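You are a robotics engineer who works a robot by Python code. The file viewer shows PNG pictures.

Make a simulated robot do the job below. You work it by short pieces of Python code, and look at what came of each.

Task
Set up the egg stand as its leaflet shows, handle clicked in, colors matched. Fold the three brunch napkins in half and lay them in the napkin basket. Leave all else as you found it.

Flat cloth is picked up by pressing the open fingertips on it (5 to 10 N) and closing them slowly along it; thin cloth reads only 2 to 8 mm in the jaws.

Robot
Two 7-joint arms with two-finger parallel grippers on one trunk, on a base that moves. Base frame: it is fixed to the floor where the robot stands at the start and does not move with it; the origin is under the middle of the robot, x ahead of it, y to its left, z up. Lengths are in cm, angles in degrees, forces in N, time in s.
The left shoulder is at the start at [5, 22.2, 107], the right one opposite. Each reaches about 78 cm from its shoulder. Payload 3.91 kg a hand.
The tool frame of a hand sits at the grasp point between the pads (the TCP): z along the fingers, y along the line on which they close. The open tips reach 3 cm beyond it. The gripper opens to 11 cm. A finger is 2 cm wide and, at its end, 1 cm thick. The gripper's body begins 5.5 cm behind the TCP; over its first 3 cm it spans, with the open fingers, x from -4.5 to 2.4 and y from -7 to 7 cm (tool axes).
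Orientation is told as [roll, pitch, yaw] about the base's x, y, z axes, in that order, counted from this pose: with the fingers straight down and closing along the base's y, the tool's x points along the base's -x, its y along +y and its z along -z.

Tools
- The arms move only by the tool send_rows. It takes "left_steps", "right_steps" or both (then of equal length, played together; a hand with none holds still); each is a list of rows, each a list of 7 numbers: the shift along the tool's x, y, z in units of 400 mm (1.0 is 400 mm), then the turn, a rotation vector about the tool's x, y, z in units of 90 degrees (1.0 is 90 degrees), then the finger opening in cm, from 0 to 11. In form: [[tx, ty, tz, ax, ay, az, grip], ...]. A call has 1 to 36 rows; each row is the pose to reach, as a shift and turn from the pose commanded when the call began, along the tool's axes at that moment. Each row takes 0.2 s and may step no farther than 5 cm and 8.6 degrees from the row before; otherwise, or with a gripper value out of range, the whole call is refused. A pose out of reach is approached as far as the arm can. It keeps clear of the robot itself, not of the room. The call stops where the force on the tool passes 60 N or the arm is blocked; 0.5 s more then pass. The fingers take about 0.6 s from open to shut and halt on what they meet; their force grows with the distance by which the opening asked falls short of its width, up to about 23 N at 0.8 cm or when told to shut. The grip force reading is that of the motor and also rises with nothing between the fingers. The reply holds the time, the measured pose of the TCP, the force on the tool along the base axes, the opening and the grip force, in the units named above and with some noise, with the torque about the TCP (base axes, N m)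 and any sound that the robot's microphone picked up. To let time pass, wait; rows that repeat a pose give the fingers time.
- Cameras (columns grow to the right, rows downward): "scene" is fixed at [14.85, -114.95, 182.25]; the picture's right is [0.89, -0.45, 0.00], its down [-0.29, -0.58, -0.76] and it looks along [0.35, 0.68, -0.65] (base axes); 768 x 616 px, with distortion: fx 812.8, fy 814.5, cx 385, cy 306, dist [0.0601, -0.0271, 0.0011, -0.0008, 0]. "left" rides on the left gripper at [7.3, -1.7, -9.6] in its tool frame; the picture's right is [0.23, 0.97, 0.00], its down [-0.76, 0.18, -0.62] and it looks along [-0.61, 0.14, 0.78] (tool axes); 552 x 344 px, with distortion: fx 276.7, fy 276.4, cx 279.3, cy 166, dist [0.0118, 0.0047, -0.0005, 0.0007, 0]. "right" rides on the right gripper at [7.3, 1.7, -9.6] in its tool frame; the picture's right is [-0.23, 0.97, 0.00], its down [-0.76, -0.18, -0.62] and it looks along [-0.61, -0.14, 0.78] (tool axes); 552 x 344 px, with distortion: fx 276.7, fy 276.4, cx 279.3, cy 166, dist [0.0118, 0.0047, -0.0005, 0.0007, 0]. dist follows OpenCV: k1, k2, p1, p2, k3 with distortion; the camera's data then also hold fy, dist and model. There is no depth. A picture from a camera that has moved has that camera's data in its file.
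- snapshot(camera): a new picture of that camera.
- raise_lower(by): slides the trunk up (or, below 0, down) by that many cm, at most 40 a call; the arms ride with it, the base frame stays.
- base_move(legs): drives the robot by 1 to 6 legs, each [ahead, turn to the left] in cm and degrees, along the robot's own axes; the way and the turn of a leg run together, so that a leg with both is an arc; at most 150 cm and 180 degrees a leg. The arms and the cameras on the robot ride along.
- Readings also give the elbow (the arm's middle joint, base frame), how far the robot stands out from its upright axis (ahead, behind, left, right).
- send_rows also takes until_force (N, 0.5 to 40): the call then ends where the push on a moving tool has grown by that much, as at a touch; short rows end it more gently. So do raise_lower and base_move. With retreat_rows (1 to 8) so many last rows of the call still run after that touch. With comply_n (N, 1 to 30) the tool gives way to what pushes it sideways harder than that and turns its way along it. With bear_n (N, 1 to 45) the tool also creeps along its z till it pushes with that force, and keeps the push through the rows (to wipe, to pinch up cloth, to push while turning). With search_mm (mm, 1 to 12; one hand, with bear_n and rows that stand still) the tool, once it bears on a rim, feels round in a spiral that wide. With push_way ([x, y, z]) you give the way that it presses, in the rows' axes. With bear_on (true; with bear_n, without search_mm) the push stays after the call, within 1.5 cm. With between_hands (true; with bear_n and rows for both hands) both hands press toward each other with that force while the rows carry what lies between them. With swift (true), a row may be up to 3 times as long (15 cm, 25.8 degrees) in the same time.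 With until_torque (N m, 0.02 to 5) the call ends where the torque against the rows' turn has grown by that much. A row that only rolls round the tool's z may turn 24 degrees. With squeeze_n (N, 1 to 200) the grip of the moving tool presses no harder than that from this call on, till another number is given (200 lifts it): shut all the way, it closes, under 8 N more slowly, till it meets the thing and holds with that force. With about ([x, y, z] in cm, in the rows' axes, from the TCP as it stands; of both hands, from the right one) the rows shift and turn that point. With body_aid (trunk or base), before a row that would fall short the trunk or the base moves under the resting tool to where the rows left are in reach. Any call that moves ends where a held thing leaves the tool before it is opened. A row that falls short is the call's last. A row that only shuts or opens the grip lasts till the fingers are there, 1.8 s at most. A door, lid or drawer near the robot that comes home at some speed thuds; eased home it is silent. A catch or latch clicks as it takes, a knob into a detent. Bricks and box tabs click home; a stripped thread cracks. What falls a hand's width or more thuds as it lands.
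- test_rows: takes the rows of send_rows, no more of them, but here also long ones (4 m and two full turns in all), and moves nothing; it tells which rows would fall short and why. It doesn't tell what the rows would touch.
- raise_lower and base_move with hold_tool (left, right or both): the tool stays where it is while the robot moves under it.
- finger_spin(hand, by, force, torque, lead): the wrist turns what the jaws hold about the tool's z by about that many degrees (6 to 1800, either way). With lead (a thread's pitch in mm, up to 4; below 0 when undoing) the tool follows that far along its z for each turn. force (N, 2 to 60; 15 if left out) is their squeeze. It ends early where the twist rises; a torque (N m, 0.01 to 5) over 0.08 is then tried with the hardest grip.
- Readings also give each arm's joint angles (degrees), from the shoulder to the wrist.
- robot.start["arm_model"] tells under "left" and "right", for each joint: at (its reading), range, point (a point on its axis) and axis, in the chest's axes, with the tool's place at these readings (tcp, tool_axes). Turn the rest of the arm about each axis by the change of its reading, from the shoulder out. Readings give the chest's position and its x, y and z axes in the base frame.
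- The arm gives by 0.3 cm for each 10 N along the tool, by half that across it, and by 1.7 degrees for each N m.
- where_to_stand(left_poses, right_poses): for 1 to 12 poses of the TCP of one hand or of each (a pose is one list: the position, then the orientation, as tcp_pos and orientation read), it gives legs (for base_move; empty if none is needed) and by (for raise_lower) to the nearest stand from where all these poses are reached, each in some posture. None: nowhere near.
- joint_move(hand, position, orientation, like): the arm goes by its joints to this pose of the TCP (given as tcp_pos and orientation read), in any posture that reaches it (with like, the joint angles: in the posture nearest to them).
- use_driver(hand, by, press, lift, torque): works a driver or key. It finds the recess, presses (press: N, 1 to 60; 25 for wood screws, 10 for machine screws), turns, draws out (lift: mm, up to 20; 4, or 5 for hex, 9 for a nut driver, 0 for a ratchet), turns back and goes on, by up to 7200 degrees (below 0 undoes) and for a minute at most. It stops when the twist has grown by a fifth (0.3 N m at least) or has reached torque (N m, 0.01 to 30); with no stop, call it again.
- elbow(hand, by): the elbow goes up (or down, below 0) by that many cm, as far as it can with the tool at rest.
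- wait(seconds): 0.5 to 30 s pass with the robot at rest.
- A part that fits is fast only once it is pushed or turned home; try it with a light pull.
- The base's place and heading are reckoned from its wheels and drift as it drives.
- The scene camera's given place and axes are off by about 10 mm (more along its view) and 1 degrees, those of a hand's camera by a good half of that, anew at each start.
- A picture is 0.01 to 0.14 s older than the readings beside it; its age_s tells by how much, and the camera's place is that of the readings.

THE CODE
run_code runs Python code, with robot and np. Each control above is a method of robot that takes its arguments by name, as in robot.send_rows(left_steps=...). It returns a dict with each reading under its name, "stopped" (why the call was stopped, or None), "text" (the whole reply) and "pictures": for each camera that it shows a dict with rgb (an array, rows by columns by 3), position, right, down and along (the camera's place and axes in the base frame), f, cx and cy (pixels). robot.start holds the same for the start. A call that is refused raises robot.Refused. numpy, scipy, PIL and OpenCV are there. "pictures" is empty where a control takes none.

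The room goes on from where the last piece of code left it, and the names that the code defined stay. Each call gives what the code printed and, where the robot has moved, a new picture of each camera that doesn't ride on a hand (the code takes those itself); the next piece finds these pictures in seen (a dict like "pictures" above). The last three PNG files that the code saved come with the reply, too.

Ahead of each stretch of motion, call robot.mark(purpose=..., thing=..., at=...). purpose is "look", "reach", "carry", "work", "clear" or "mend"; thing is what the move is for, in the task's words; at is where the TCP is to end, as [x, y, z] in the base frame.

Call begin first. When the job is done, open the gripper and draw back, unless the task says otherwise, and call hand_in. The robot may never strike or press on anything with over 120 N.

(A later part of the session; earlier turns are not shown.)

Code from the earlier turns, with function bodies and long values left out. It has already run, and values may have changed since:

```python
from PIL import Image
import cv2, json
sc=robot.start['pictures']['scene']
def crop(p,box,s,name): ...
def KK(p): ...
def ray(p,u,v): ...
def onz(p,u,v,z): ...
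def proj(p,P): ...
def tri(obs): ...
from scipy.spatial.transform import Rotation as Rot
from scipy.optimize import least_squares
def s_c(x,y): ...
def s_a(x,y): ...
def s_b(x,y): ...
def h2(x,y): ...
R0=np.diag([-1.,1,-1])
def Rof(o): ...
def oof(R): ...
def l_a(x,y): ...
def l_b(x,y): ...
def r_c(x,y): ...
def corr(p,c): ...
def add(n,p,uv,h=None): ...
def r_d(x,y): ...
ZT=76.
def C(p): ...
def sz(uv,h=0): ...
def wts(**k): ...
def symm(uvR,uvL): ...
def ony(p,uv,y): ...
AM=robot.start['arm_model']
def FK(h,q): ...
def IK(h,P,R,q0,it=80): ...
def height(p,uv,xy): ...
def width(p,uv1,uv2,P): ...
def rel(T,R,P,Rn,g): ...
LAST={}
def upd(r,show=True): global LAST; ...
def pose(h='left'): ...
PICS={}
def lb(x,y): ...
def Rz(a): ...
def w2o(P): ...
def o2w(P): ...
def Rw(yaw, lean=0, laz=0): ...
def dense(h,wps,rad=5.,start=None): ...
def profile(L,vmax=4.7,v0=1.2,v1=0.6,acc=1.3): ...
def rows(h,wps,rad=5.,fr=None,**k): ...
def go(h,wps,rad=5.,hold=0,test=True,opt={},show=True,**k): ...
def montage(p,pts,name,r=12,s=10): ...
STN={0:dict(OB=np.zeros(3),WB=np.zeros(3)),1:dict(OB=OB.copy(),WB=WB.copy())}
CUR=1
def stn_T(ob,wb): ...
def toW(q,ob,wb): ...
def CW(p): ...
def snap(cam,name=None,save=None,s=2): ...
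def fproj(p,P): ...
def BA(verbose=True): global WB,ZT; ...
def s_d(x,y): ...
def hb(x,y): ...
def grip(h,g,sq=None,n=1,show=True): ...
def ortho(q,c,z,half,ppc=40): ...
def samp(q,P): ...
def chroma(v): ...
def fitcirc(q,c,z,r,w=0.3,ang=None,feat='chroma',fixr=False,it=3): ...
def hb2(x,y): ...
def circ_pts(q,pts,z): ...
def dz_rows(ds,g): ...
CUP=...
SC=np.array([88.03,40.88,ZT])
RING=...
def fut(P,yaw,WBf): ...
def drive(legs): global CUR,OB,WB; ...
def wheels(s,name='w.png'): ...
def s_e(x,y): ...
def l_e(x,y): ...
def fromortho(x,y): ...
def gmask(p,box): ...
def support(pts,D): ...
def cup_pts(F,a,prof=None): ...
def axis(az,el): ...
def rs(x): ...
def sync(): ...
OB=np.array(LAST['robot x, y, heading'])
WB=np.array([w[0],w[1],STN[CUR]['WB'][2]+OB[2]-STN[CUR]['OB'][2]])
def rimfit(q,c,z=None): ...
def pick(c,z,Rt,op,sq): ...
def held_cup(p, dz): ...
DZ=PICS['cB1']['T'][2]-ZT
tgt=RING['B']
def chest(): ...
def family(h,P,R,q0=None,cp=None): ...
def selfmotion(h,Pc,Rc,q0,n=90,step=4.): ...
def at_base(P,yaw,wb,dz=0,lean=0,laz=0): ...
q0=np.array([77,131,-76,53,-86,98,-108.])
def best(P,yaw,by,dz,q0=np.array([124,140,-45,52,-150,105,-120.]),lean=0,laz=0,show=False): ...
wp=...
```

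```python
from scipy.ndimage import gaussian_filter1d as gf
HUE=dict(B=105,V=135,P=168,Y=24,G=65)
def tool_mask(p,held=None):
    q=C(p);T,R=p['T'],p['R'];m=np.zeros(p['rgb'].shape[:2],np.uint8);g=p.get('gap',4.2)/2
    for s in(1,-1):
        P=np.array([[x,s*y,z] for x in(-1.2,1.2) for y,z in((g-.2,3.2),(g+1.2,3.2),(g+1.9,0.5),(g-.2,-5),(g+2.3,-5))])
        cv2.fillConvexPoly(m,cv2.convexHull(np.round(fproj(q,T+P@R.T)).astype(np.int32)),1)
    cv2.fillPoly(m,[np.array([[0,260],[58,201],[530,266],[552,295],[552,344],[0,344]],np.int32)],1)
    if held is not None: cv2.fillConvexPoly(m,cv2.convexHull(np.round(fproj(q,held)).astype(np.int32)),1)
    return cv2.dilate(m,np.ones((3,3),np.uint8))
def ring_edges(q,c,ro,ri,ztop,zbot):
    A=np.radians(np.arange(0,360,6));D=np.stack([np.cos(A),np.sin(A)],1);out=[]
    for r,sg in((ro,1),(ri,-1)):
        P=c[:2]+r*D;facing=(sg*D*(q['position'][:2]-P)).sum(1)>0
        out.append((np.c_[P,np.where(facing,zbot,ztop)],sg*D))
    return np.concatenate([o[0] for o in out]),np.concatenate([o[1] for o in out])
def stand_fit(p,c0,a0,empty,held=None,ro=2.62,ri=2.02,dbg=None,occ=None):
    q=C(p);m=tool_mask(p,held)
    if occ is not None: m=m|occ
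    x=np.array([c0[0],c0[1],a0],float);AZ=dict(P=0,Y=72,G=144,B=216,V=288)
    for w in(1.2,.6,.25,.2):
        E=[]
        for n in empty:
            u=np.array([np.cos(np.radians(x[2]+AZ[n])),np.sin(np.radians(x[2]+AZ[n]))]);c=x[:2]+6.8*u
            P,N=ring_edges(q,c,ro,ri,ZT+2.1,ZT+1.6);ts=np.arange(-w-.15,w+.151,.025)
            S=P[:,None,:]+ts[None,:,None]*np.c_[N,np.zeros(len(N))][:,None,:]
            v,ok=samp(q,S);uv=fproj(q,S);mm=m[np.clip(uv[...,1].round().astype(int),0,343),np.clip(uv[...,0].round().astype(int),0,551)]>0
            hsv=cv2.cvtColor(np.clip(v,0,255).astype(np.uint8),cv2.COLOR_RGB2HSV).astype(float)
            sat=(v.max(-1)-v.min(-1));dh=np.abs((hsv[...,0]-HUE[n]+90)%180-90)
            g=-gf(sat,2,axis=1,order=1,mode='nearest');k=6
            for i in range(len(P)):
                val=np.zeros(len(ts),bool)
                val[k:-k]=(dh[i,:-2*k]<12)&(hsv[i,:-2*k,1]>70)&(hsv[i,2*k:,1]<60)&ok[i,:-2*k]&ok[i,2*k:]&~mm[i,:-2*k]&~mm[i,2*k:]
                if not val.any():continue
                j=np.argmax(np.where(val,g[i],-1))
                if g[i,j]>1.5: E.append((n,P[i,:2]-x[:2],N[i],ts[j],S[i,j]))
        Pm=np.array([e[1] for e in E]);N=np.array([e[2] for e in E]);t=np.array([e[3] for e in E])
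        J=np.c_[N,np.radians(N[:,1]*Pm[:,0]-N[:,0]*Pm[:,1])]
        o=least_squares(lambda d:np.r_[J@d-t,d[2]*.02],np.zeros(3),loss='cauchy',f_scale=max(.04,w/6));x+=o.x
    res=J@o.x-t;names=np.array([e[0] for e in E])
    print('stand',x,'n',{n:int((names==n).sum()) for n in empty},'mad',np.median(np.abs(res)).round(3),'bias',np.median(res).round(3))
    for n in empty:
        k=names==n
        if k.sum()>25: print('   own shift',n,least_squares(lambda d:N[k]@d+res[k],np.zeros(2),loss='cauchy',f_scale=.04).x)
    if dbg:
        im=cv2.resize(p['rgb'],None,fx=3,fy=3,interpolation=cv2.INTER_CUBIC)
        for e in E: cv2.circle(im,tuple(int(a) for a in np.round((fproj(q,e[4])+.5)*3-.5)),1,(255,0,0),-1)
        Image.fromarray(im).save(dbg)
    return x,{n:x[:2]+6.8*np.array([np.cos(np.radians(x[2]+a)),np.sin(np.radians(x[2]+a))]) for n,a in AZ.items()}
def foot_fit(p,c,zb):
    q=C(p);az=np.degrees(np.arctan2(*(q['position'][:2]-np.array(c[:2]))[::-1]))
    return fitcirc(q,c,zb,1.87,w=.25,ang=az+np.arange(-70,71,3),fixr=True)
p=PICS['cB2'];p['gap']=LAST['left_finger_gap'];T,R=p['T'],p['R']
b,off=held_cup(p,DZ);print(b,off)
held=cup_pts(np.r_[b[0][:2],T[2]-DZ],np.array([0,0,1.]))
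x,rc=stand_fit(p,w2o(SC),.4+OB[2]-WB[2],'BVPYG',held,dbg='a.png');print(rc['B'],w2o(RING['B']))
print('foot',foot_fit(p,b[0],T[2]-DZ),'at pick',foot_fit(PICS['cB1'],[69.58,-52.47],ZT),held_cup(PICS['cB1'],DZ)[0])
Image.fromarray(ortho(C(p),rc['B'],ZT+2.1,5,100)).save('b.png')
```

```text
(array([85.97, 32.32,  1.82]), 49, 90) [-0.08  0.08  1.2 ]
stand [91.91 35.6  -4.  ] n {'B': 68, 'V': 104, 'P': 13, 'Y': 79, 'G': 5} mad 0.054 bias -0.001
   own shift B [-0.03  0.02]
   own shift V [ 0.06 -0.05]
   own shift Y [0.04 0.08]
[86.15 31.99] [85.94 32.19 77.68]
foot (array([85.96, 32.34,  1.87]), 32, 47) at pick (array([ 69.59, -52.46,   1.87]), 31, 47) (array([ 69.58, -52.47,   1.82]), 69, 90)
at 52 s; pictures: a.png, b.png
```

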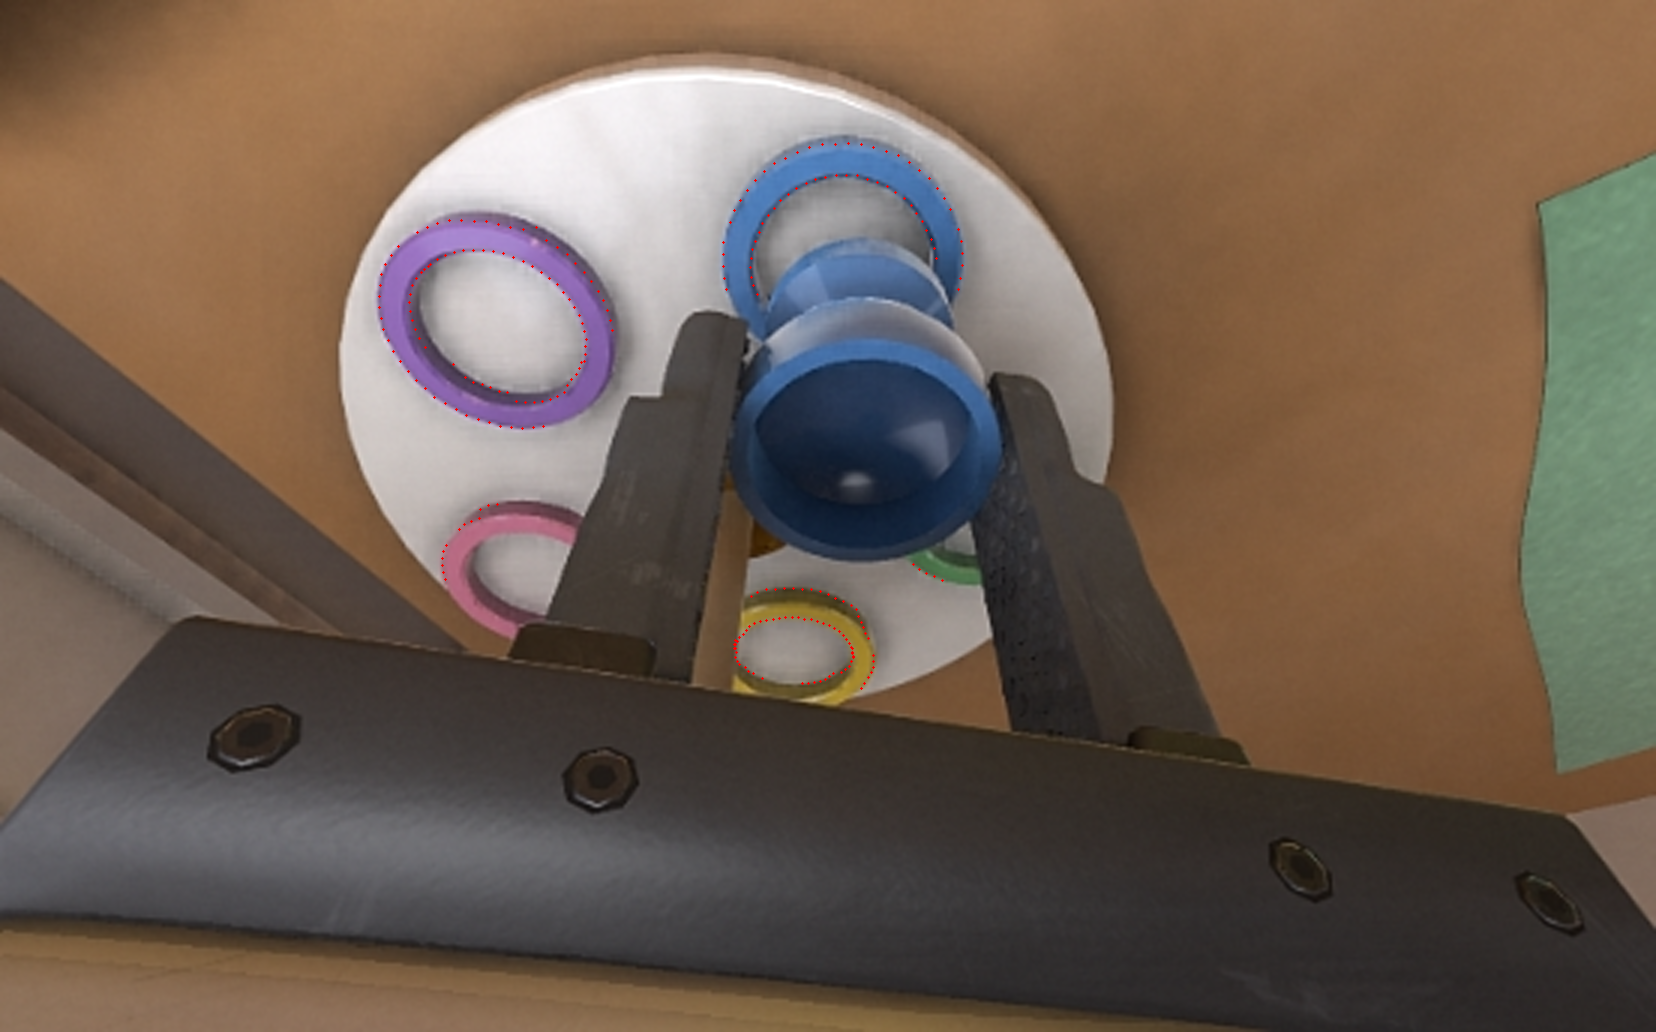

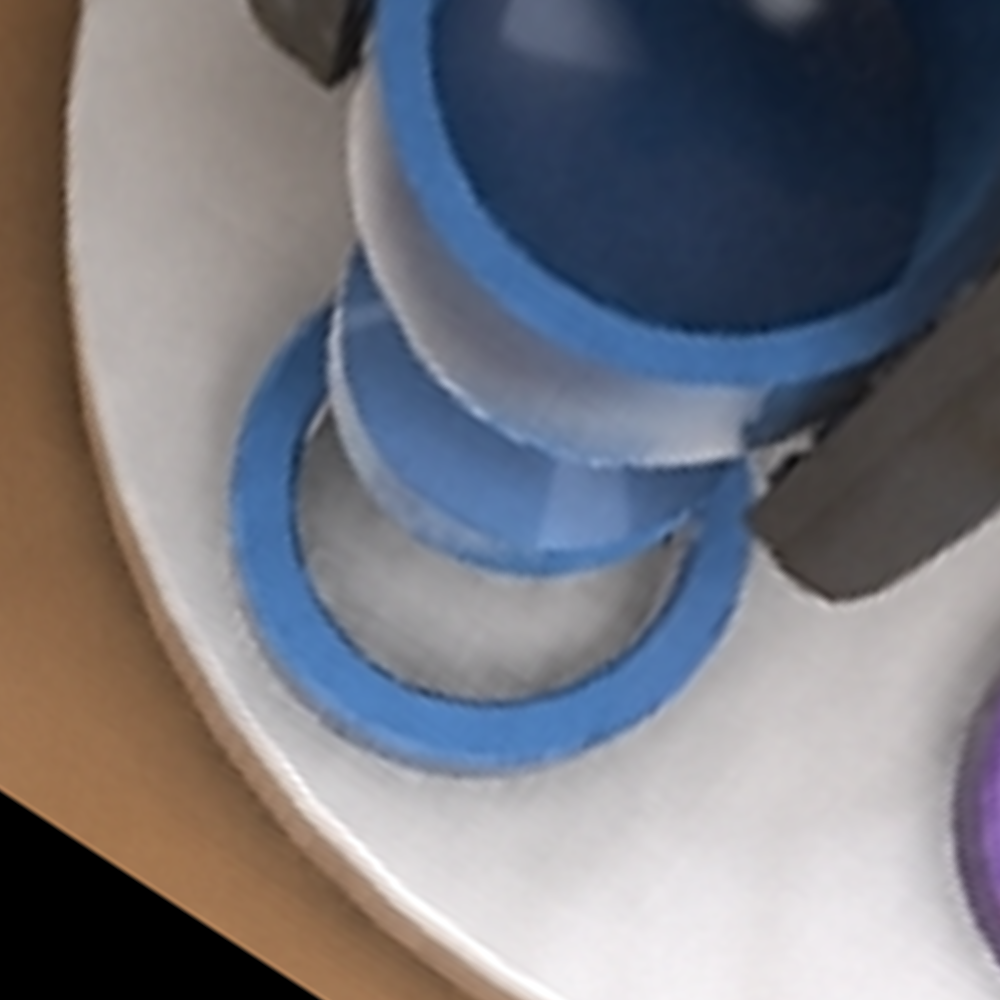

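```python
ZR=2.2
def ring_own(p,c,span=95):
    q=C(p);az=np.degrees(np.arctan2(*(q['position'][:2]-np.array(c[:2]))[::-1]))
    return fitcirc(q,c,ZT+ZR,2.0,w=.22,ang=az+np.arange(-span,span+1,3),fixr=True)
ro=ring_own(p,rc['B']);print(ro)
ft=foot_fit(p,b[0],T[2]-DZ)[0]
goal=T[:2]+ro[0][:2]-(ft[:2]+b[0][:2])/2;print(goal)
zs=ZT+1.61+DZ
go('left',[([*goal,zs+1.9],R),([*goal,zs+.9],R)],rad=1,vmax=1.2,v0=.7,v1=.3)
p=snap('left','cB3');T=p['T']
print(ring_own(p,ro[0],70),foot_fit(p,ro[0],T[2]-DZ),held_cup(p,DZ))
crop(p,(220,50,360,200),7,'b.png')
```

```text
(array([86.07, 31.96,  2.  ]), 63, 64)
[86.07 31.84]
t 53.1 stop None | base [19.22, 10.14, -94.4] chest z 107.09
  left [86.06, 31.82, 85.91] [0.1, 0.0, 43.7] F [1.7, -0.1, -2.2] gap 4.07 gf 6.4 q [62.3, 143.5, -131.9, 56.6, -32.4, 62.7, -153.5]
  > left joints allow a turn about the tool's z of: [20.0, -330.0]
(array([86.09, 31.99,  2.  ]), 47, 47) (array([85.97, 31.76,  1.87]), 47, 47) ((array([86.07, 31.95,  1.82]), 40, 90), array([-0.09,  0.09,  1.2 ]))
at 53 s; pictures: scene, b.png
```

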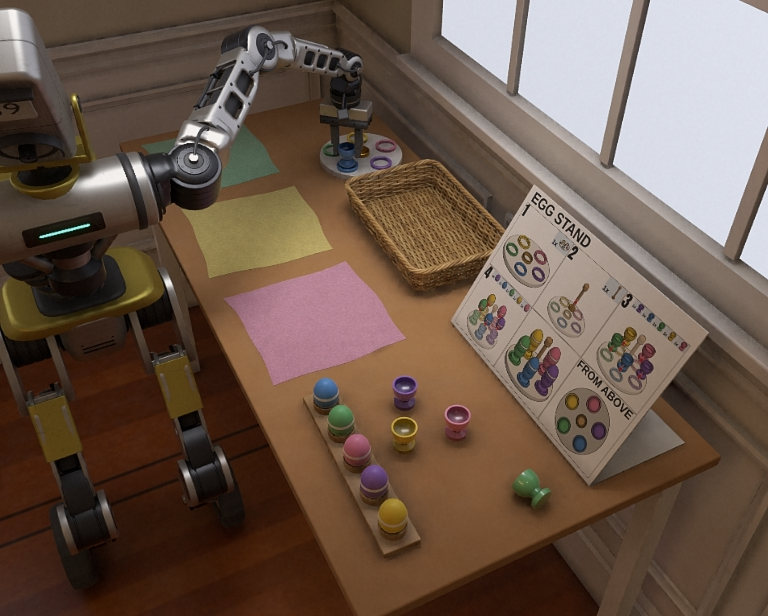

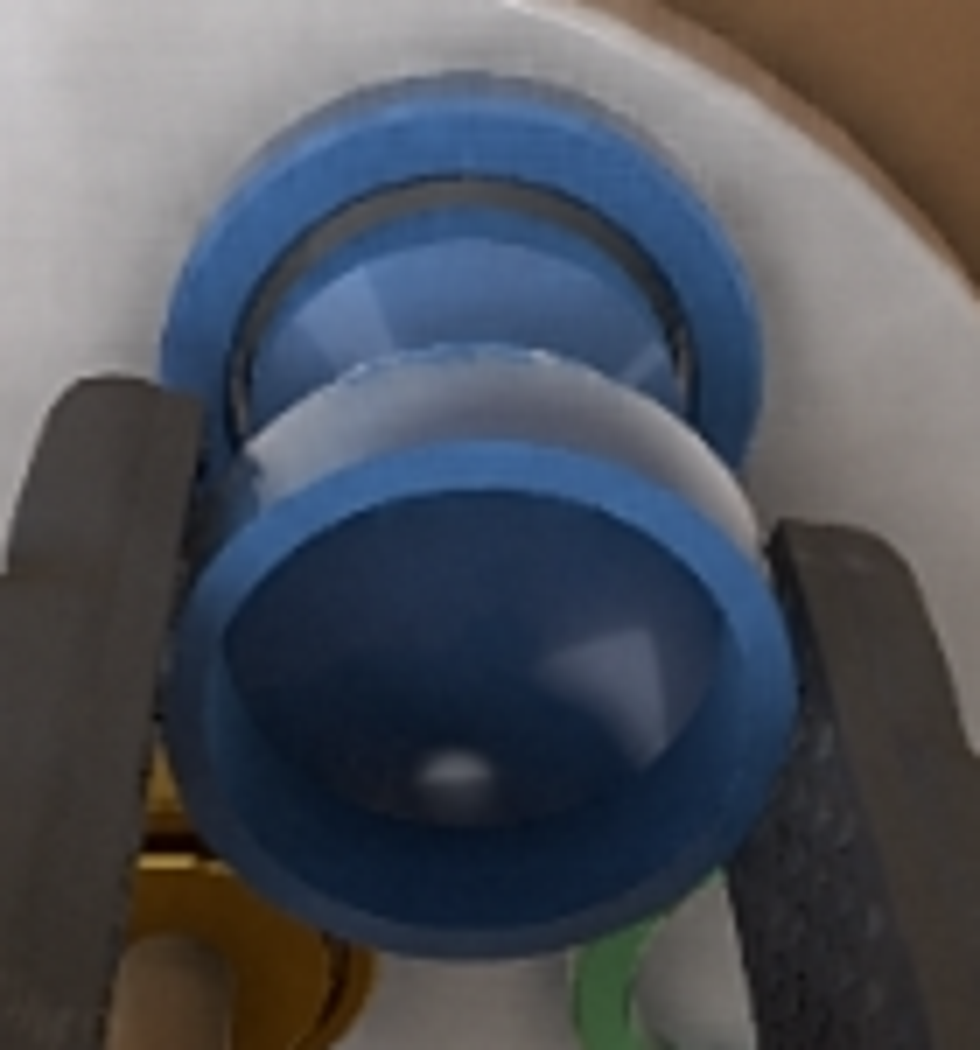

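```python
T,R=pose()
r=go('left',[([T[0]+.02,T[1]+.03,zs-.08],R)],vmax=.4,v0=.4,v1=.2,opt=dict(until_force=6))
p=snap('left','cB4');print(held_cup(p,DZ),zs)
if abs(r['left_tcp_pos'][2]-zs)<.2:
    robot.mark(purpose='clear',thing='blue egg cup',at=list(T+[0,0,8]))
    grip('left',6.0,sq=200)
    p=snap('left','cB5');crop(p,(200,50,380,200),6,'b.png');print(held_cup(p,DZ))
```

```text
t 54.0 stop None | base [19.22, 10.14, -94.4] chest z 107.1
  left [86.09, 31.9, 85.06] [0.0, 0.0, 43.7] F [1.8, 0.0, 0.9] gap 4.07 gf 6.5 q [63.7, 143.1, -132.7, 56.1, -32.8, 62.1, -153.5]
  > left joints allow a turn about the tool's z of: [20.0, -330.0]
((array([86.11, 32.  ,  1.82]), 39, 90), array([-0.08,  0.07,  1.2 ])) 85.02
t 54.6 stop None | base [19.22, 10.14, -94.4] chest z 107.09
  left [86.08, 31.9, 84.95] [0.0, 0.0, 43.8] F [1.5, -0.2, -0.7] gap 5.98 gf 0.0 q [63.7, 143.1, -132.8, 56.2, -32.8, 61.9, -153.5]
  > left joints allow a turn about the tool's z of: [20.0, -330.0]
((array([86.14, 32.11,  1.84]), 46, 90), array([-0.19,  0.11,  1.2 ]))
at 55 s; pictures: scene, b.png
```

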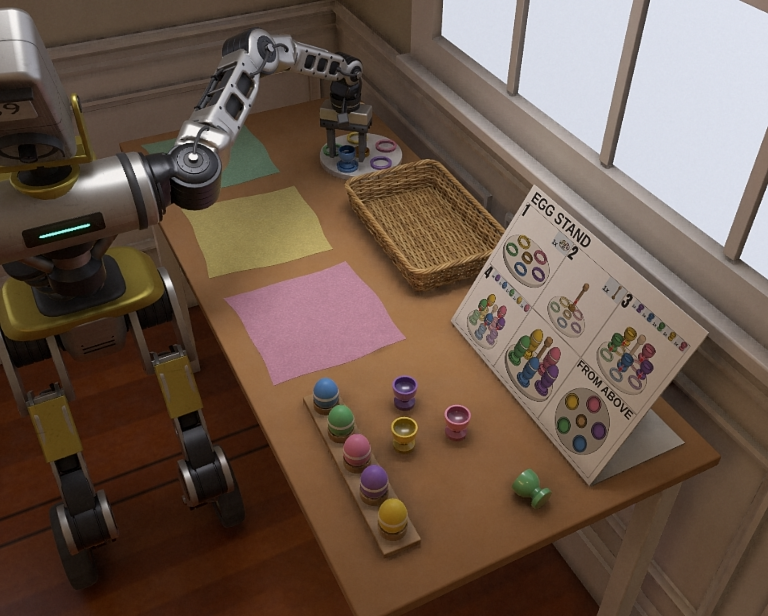

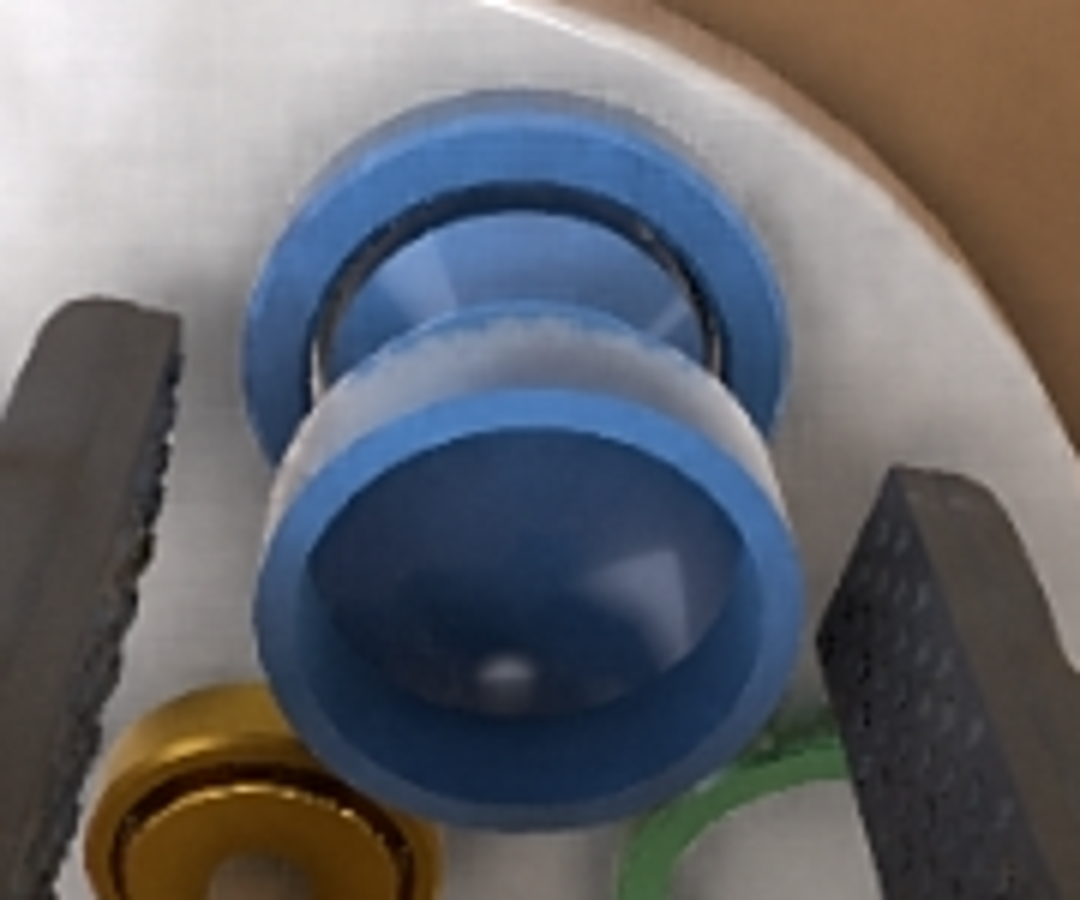

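```python
def reloc(po,pw,dth=None):
    # make the reckoned point po map on the table point pw
    global WB,OB
    R_,t_=stn_T(OB,WB);ob=np.array(LAST['robot x, y, heading']);off=WB[2]-OB[2] if dth is None else dth
    w=np.array([pw[0],pw[1],0])+Rz(off)@(np.array([ob[0]-po[0],ob[1]-po[1],0]))
    OB=ob;WB=np.array([w[0],w[1],ob[2]+off]);STN[CUR]=dict(OB=OB,WB=WB);print('WB',WB)
reloc([86.09,31.99],RING['B'],4.4)
crop(sc,(330,0,530,200),6,'a.png')
Image.fromarray(cv2.convertScaleAbs(PICS['h3']['rgb'],alpha=1.3)).crop((0,0,260,230)).resize((1040,920),Image.BICUBIC).save('b.png')
```

```text
WB [ 17.56   9.93 -90.  ]
at 55 s; pictures: a.png, b.png
```

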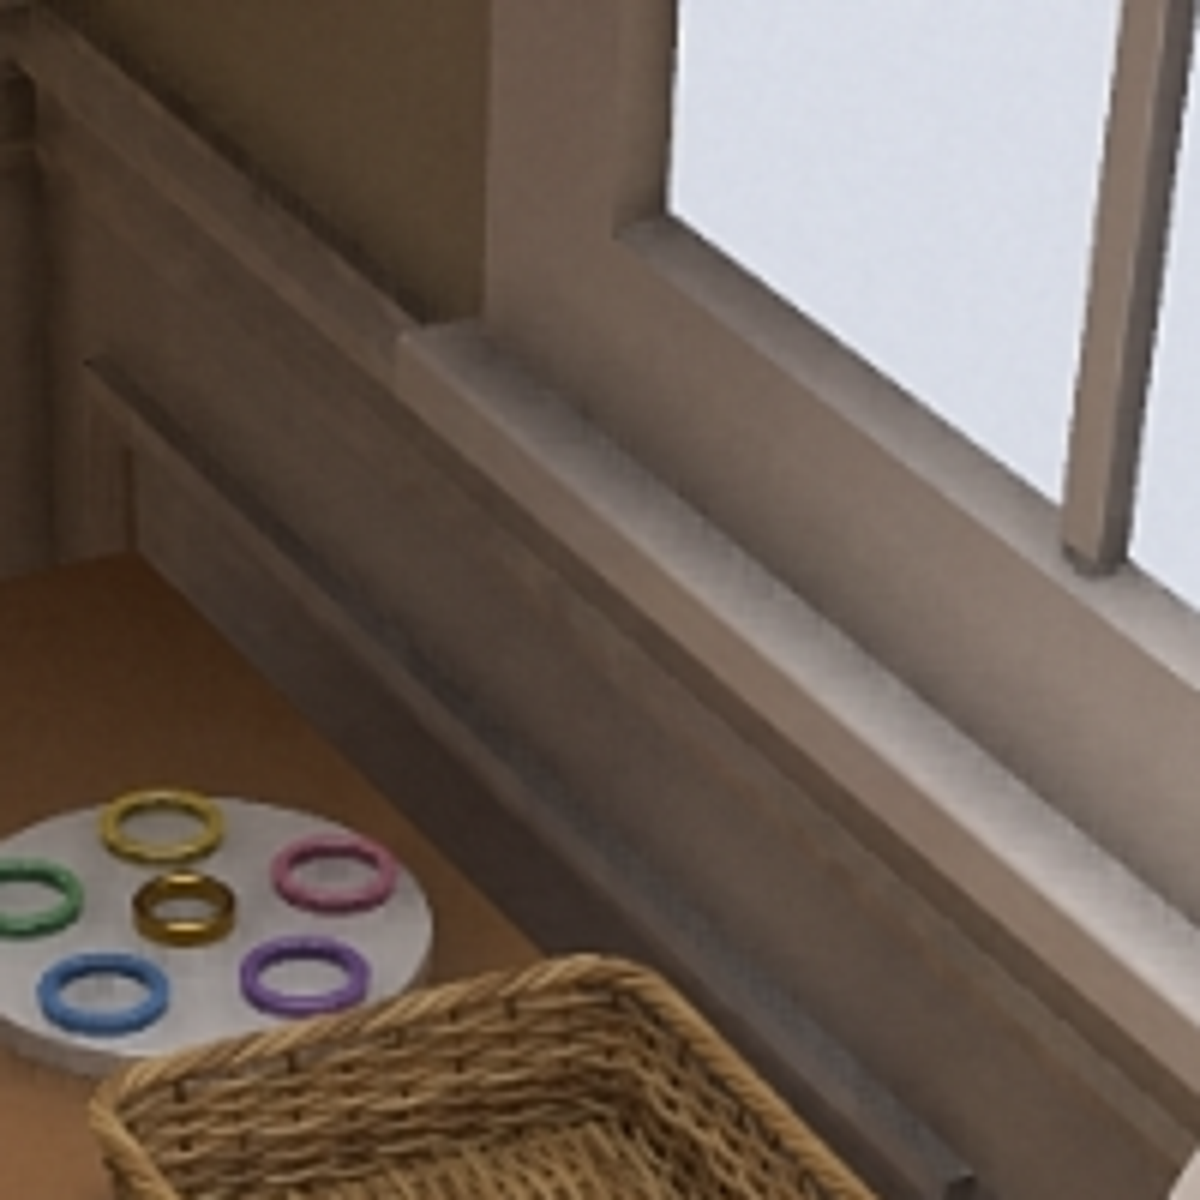

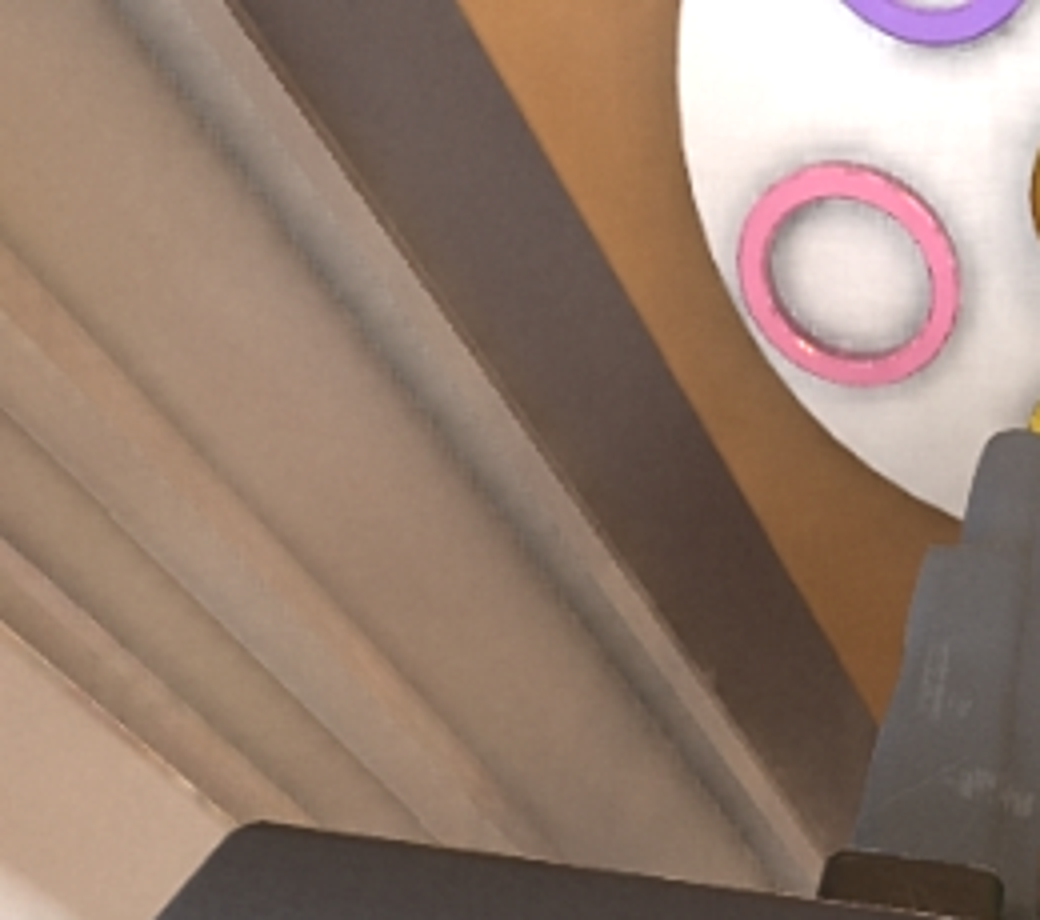

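```python
def xz(pa,uva,pb,uvb):
    o1,d1=ray(pa,*uva);o2,d2=ray(pb,*uvb);A=np.array([[d1[0],-d2[0]],[d1[2],-d2[2]]]);t=np.linalg.solve(A,(o2-o1)[[0,2]]);return o1+t[0]*d1
def s_f(x,y): return (330+x/6-.5,y/6-.5)
def l_f(x,y): return (x/4-.5,y/4-.5)
q=C(PICS['h3']);q=toW(q,STN[1]['OB'],STN[1]['WB'])
print('sill bottom edge',xz(C(sc),s_f(700,655),q,l_f(110,720)))
print('sill top edge',xz(C(sc),s_f(700,600),q,l_f(30,885)))
print('panel mould',xz(C(sc),s_f(500,800),q,l_f(440,310)))
print('table edge',onz(q,*l_f(600,250),ZT))
print('sill end',xz(C(sc),s_f(400,340),q,l_f(30,885)))
```

```text
sill bottom edge [102.74  26.82  94.34]
sill top edge [102.18  26.16  97.01]
panel mould [109.9   54.56  72.26]
table edge [101.24  39.02  77.71]
sill end [102.31  50.48  96.93]
at 55 s; pictures: none, as the robot has not moved
```

```python
T,R=pose()
cp_=w2o(CUP['P']);robot.mark(purpose='reach',thing='pink egg cup',at=[cp_[0],cp_[1],ZT+6])
wp=[(T+[0,0,7.5],R,6.0),(w2o([87,10,ZT+15]),Rw(45),6.5),(w2o([72,-26,ZT+14]),Rw(30),7.2),([cp_[0],cp_[1],ZT+10.3],Rw(25),7.2)]
go('left',wp,rad=8)
p=snap('left','cP0','l.png');q=C(p);f=rimfit(q,cp_);print(f,cp_)
```

```text
t 59.7 stop None | base [19.22, 10.14, -94.4] chest z 107.03
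  left [62.37, -46.47, 88.1] [0.2, 0.0, 20.5] F [0.9, 0.9, -1.2] gap 7.18 gf 0.1 q [-62.0, 141.9, 16.3, 52.3, -34.6, 67.9, -78.2]
  > left joints allow a turn about the tool's z of: [100.0, -250.0]
((array([ 62.6 , -46.49,   2.1 ]), 64, 71), (array([ 62.56, -46.52,   1.81]), 88, 90)) [ 62.64 -46.47  82.28]
at 60 s; pictures: scene, l.png
```

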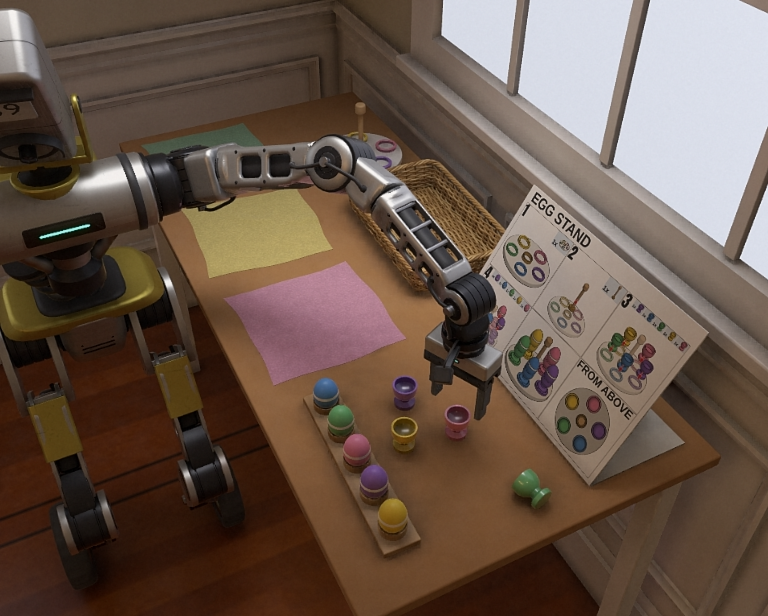

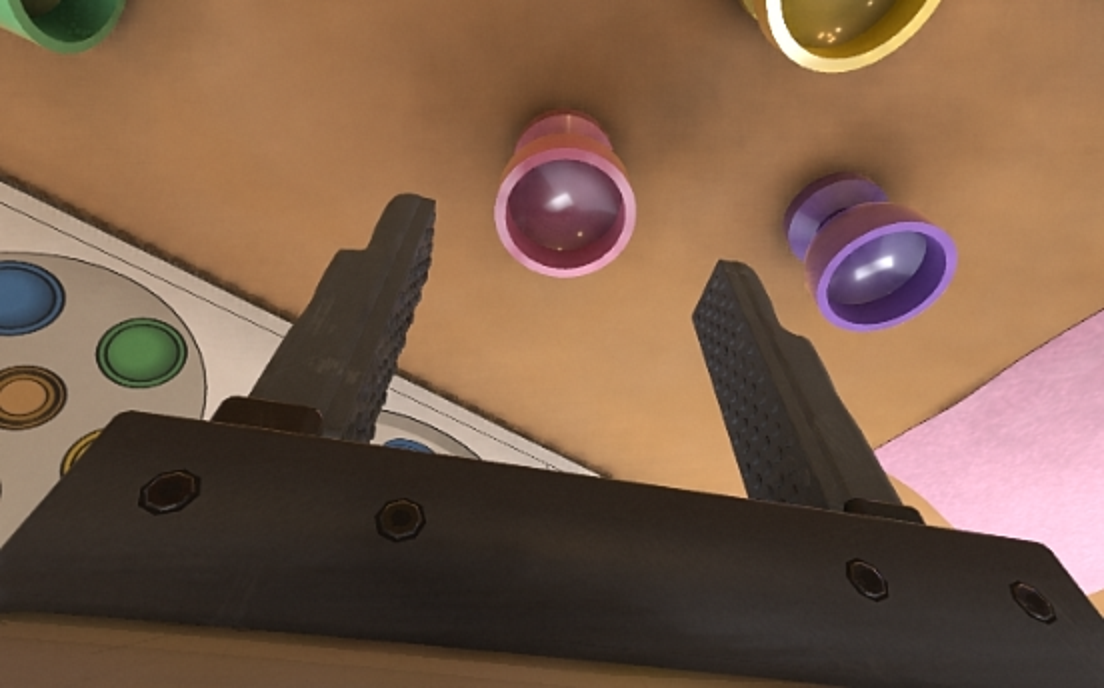

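```python
pick([62.57,-46.51],ZT+6.0,Rw(25),7.2,10)
p=snap('left','cP1','l.png');DZ=p['T'][2]-ZT;print(DZ,held_cup(p,DZ))
tgt=RING['P'];T,R=pose();WBf=WB+[0,26,0]
def F_(P,yaw): return fut(P,yaw,WBf)
lift=[(T+[0,0,4],R),(T+[0,5,10.3],R)]
sw=[F_([75,0,ZT+16.5],20),F_([91,20,ZT+16.5],20),F_(tgt+[0,-5,16.5],20),F_(tgt+[0,0,10.5],20),F_(tgt+[0,0,7.3],20)]
print(robot.test_rows(left_steps=rows('left',lift+sw,rad=8))['text'])
wts(left_poses=[list(w2o([84,40,86]))+[0,0,0]],right_poses=[list(w2o([-55,36,86]))+[0,0,180]])
```

```text
t 61.9 stop None | base [19.22, 10.14, -94.4] chest z 107.12
  left [62.6, -46.44, 83.73] [-0.2, 0.0, 20.4] F [0.7, -0.3, -0.7] gap 7.18 gf 0.1 q [-66.4, 146.2, 6.2, 51.8, -21.6, 60.4, -83.7]
  > left joints allow a turn about the tool's z of: [90.0, -250.0]
t 64.0 stop None | base [19.22, 10.14, -94.4] chest z 107.12
  left [62.66, -46.48, 83.72] [-0.2, 0.0, 20.4] F [0.8, 0.0, -0.9] gap 4.14 gf 8.0 q [-66.6, 146.2, 6.4, 51.4, -21.7, 60.6, -83.8]
  > left joints allow a turn about the tool's z of: [90.0, -250.0]
6.009841807777875 ((array([ 62.58, -46.49,   1.82]), 78, 90), array([0.08, 0.02, 1.51]))
every row is in reach
legs: [[-30.0, 0.0]]
by: 0.0
at 64 s; pictures: scene, l.png
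```

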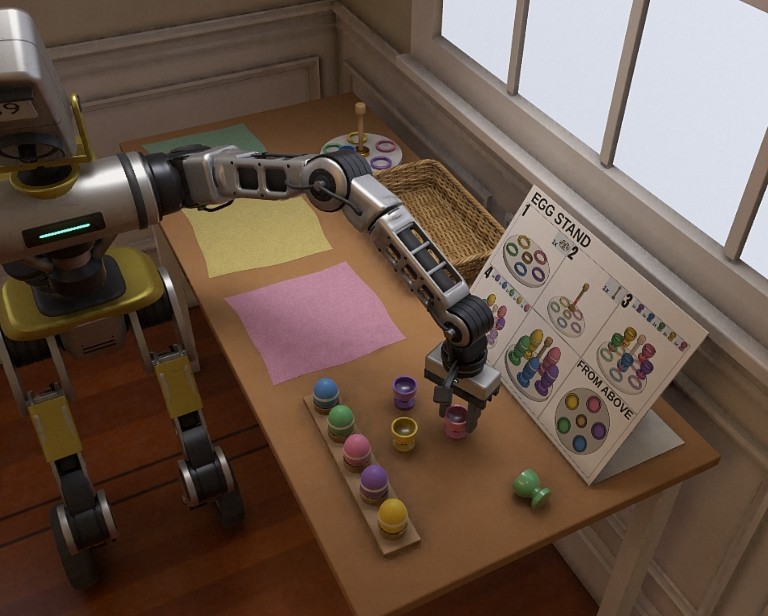

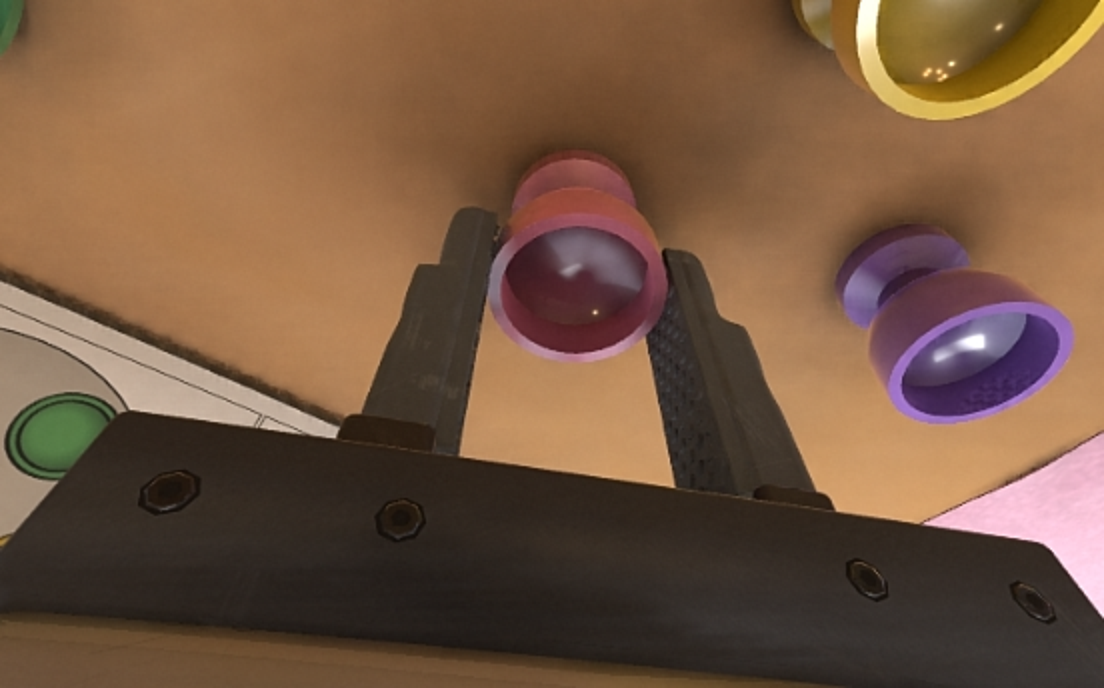

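```python
robot.mark(purpose='carry',thing='pink egg cup',at=list(w2o(tgt+[0,0,1.6+DZ])))
go('left',lift,rad=3,vmax=3.5)
drive([[-26,0]])
sw=[(w2o([76,2,ZT+16.5]),Rw(22)),(w2o([91,20,ZT+16.5]),Rw(20)),(w2o(tgt+[-.4,-5,16.5]),Rw(20)),(w2o(tgt+[-.4,0,1.6+DZ+3.2]),Rw(20))]
go('left',sw,rad=8,vmax=4.2)
p=snap('left','cP2','l.png');p['gap']=LAST['left_finger_gap'];T,R=p['T'],p['R']
b,off=held_cup(p,DZ);print(b,off)
held=cup_pts(np.r_[b[0][:2],T[2]-DZ],np.array([0,0,1.]))
rp=w2o(RING['P']);Image.fromarray(ortho(C(p),rp,ZT+ZR,5,100)).save('b.png');print(rp)
```

```text
t 66.1 stop None | base [19.22, 10.14, -94.4] chest z 107.06
  left [62.6, -41.53, 93.97] [-0.2, 0.0, 20.4] F [0.7, 0.8, -1.8] gap 4.14 gf 8.9 q [-42.2, 135.9, 10.8, 70.5, -42.6, 69.1, -71.9]
  > left joints allow a turn about the tool's z of: [110.0, -250.0]
t 67.8 stop None | base [20.97, 35.05, -94.3] chest z 107.06
  left [64.4, -16.27, 94.05] [-0.4, 0.1, 20.4] F [0.8, 1.4, -1.2] gap 4.14 gf 9.0 q [-42.1, 135.9, 10.8, 70.6, -42.6, 69.0, -71.8]
WB guess [ 17.39  34.9  -89.9 ]
t 72.7 stop None | base [20.97, 35.06, -94.3] chest z 106.98
  left [98.34, 35.14, 88.49] [0.0, 0.0, 15.4] F [0.6, 0.3, -1.8] gap 4.14 gf 8.7 q [57.0, 119.9, -105.5, 42.8, -45.0, 74.8, -156.2]
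  > left joints allow a turn about the tool's z of: [20.0, -350.0]
(array([98.29, 35.15,  1.82]), 45, 90) [0.05 0.03 1.51]
[98.64 35.12 77.68]
at 73 s; pictures: scene, l.png, b.png
```

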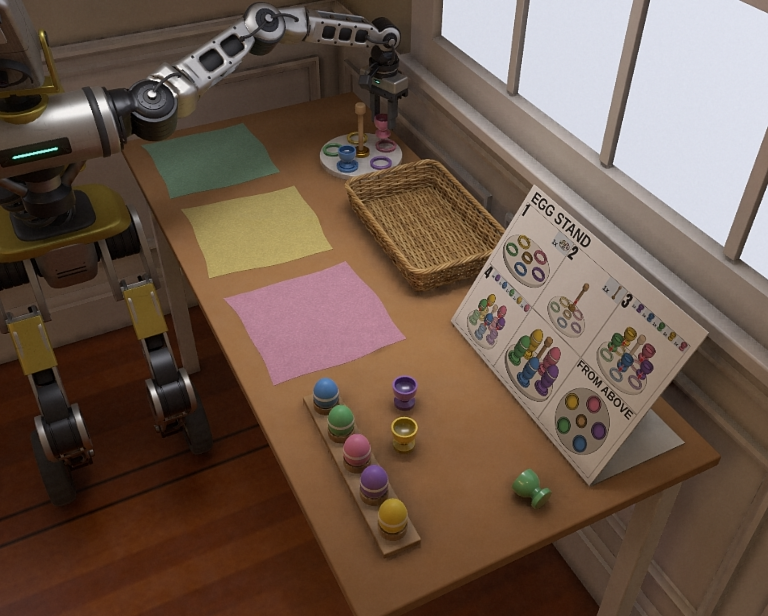

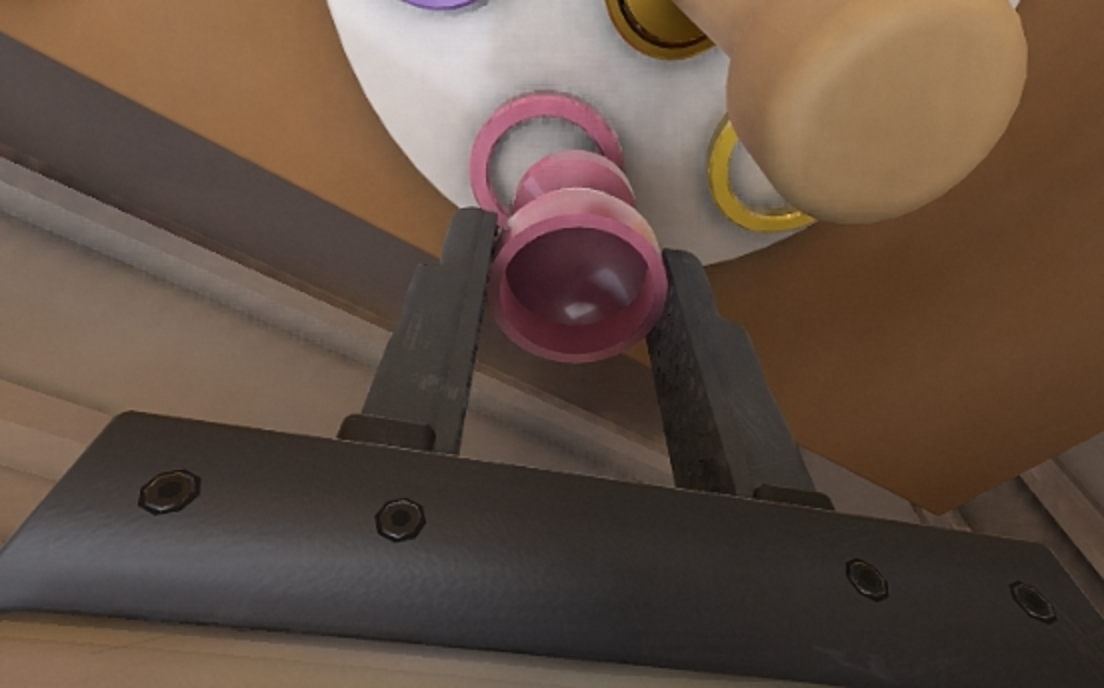

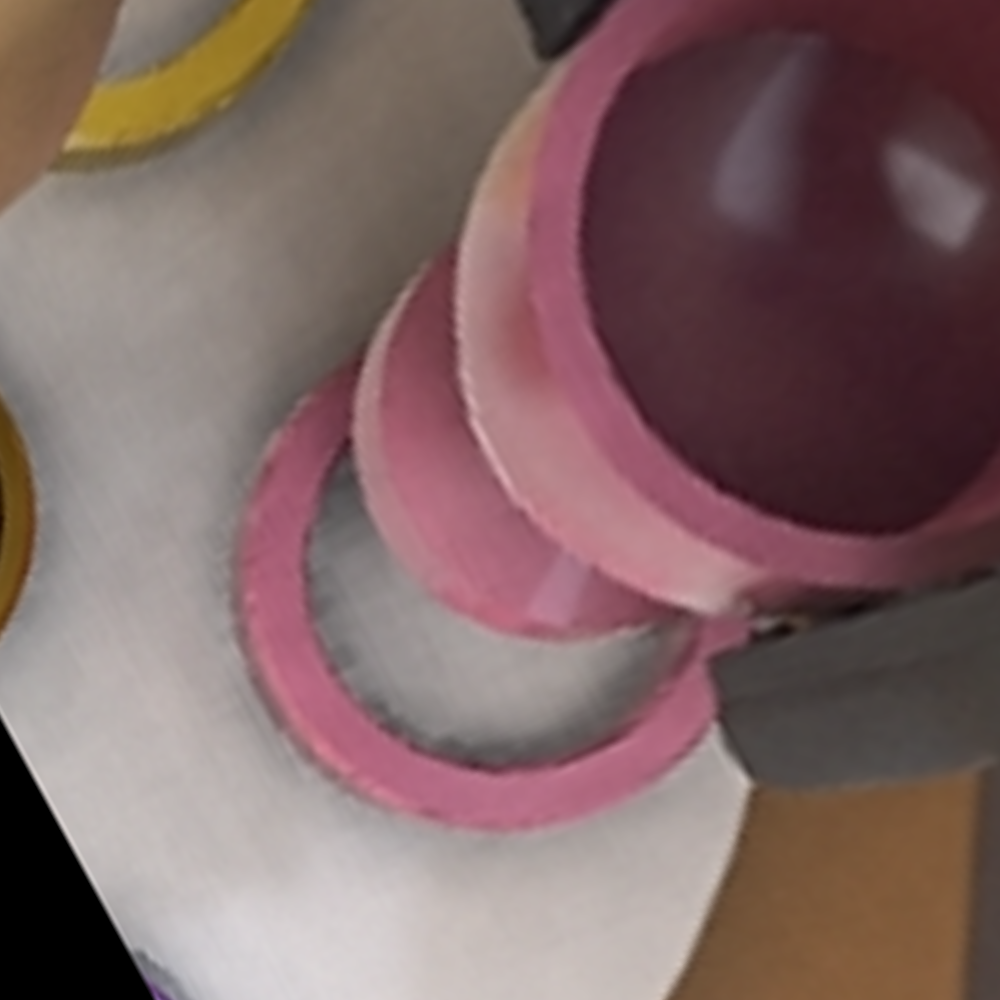

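```python
def place_cup(p,guess,name,thing):
    T,R=p['T'],p['R'];ro=ring_own(p,guess,85);ro=ring_own(p,ro[0],85);b,off=held_cup(p,DZ);ft=foot_fit(p,b[0],T[2]-DZ)
    print('ring',ro,'rim',b,'foot',ft)
    assert ro[1]>.7*ro[2] and np.linalg.norm(ft[0][:2]-b[0][:2])<.2
    co=(ft[0][:2]+b[0][:2])/2-T[:2];goal=ro[0][:2]-co;zs=ZT+1.61+DZ
    go('left',[([*goal,zs+1.9],R),([*goal,zs+.9],R)],rad=1,vmax=1.3,v0=.8,v1=.3)
    p=snap('left',name+'3');T=p['T'];r2=ring_own(p,ro[0],70);print('ring now',r2,'cup',T[:2]+co)
    c=r2[0][:2] if np.linalg.norm(r2[0][:2]-ro[0][:2])<.15 else ro[0][:2]
    goal=(c+ro[0][:2])/2-co
    r=go('left',[([*goal,zs+.65],R),([*goal,zs-.08],R)],rad=.1,vmax=.4,v0=.35,v1=.2,opt=dict(until_force=6))
    if abs(r['left_tcp_pos'][2]-zs)>.22: raise RuntimeError('not seated')
    robot.mark(purpose='clear',thing=thing,at=list(T+[0,0,8]))
    grip('left',6.0,sq=200)
    p=snap('left',name+'5');crop(p,(200,50,380,200),6,'b.png')
    return c
c=place_cup(p,[98.66,34.40],'cP','pink egg cup')
```

```text
ring (array([98.72, 34.47,  2.  ]), 50, 57) rim (array([98.29, 35.15,  1.82]), 45, 90) foot (array([98.27, 35.2 ,  1.87]), 38, 47)
t 73.8 stop None | base [20.97, 35.06, -94.3] chest z 106.98
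  left [98.74, 34.37, 86.23] [0.0, 0.0, 15.4] F [1.1, 1.6, -1.0] gap 4.14 gf 8.1 q [60.4, 116.8, -109.5, 40.5, -44.6, 73.2, -156.3]
  > left joints allow a turn about the tool's z of: [20.0, -350.0]
ring now (array([98.73, 34.45,  2.  ]), 30, 47) cup [98.68 34.41]
t 74.9 stop None | base [20.97, 35.06, -94.3] chest z 106.98
  left [98.79, 34.48, 85.36] [-0.1, -0.1, 15.4] F [0.7, 0.6, 0.5] gap 4.14 gf 8.4 q [62.3, 116.1, -111.8, 39.8, -44.3, 72.4, -156.7]
  > left joints allow a turn about the tool's z of: [20.0, -350.0]
t 75.4 stop None | base [20.97, 35.06, -94.3] chest z 106.97
  left [98.78, 34.47, 85.25] [-0.1, -0.1, 15.4] F [0.9, 0.7, -0.6] gap 6.03 gf 0.1 q [62.4, 116.2, -111.9, 39.9, -44.3, 72.2, -156.6]
  > left joints allow a turn about the tool's z of: [20.0, -350.0]
at 75 s; pictures: scene, b.png
```

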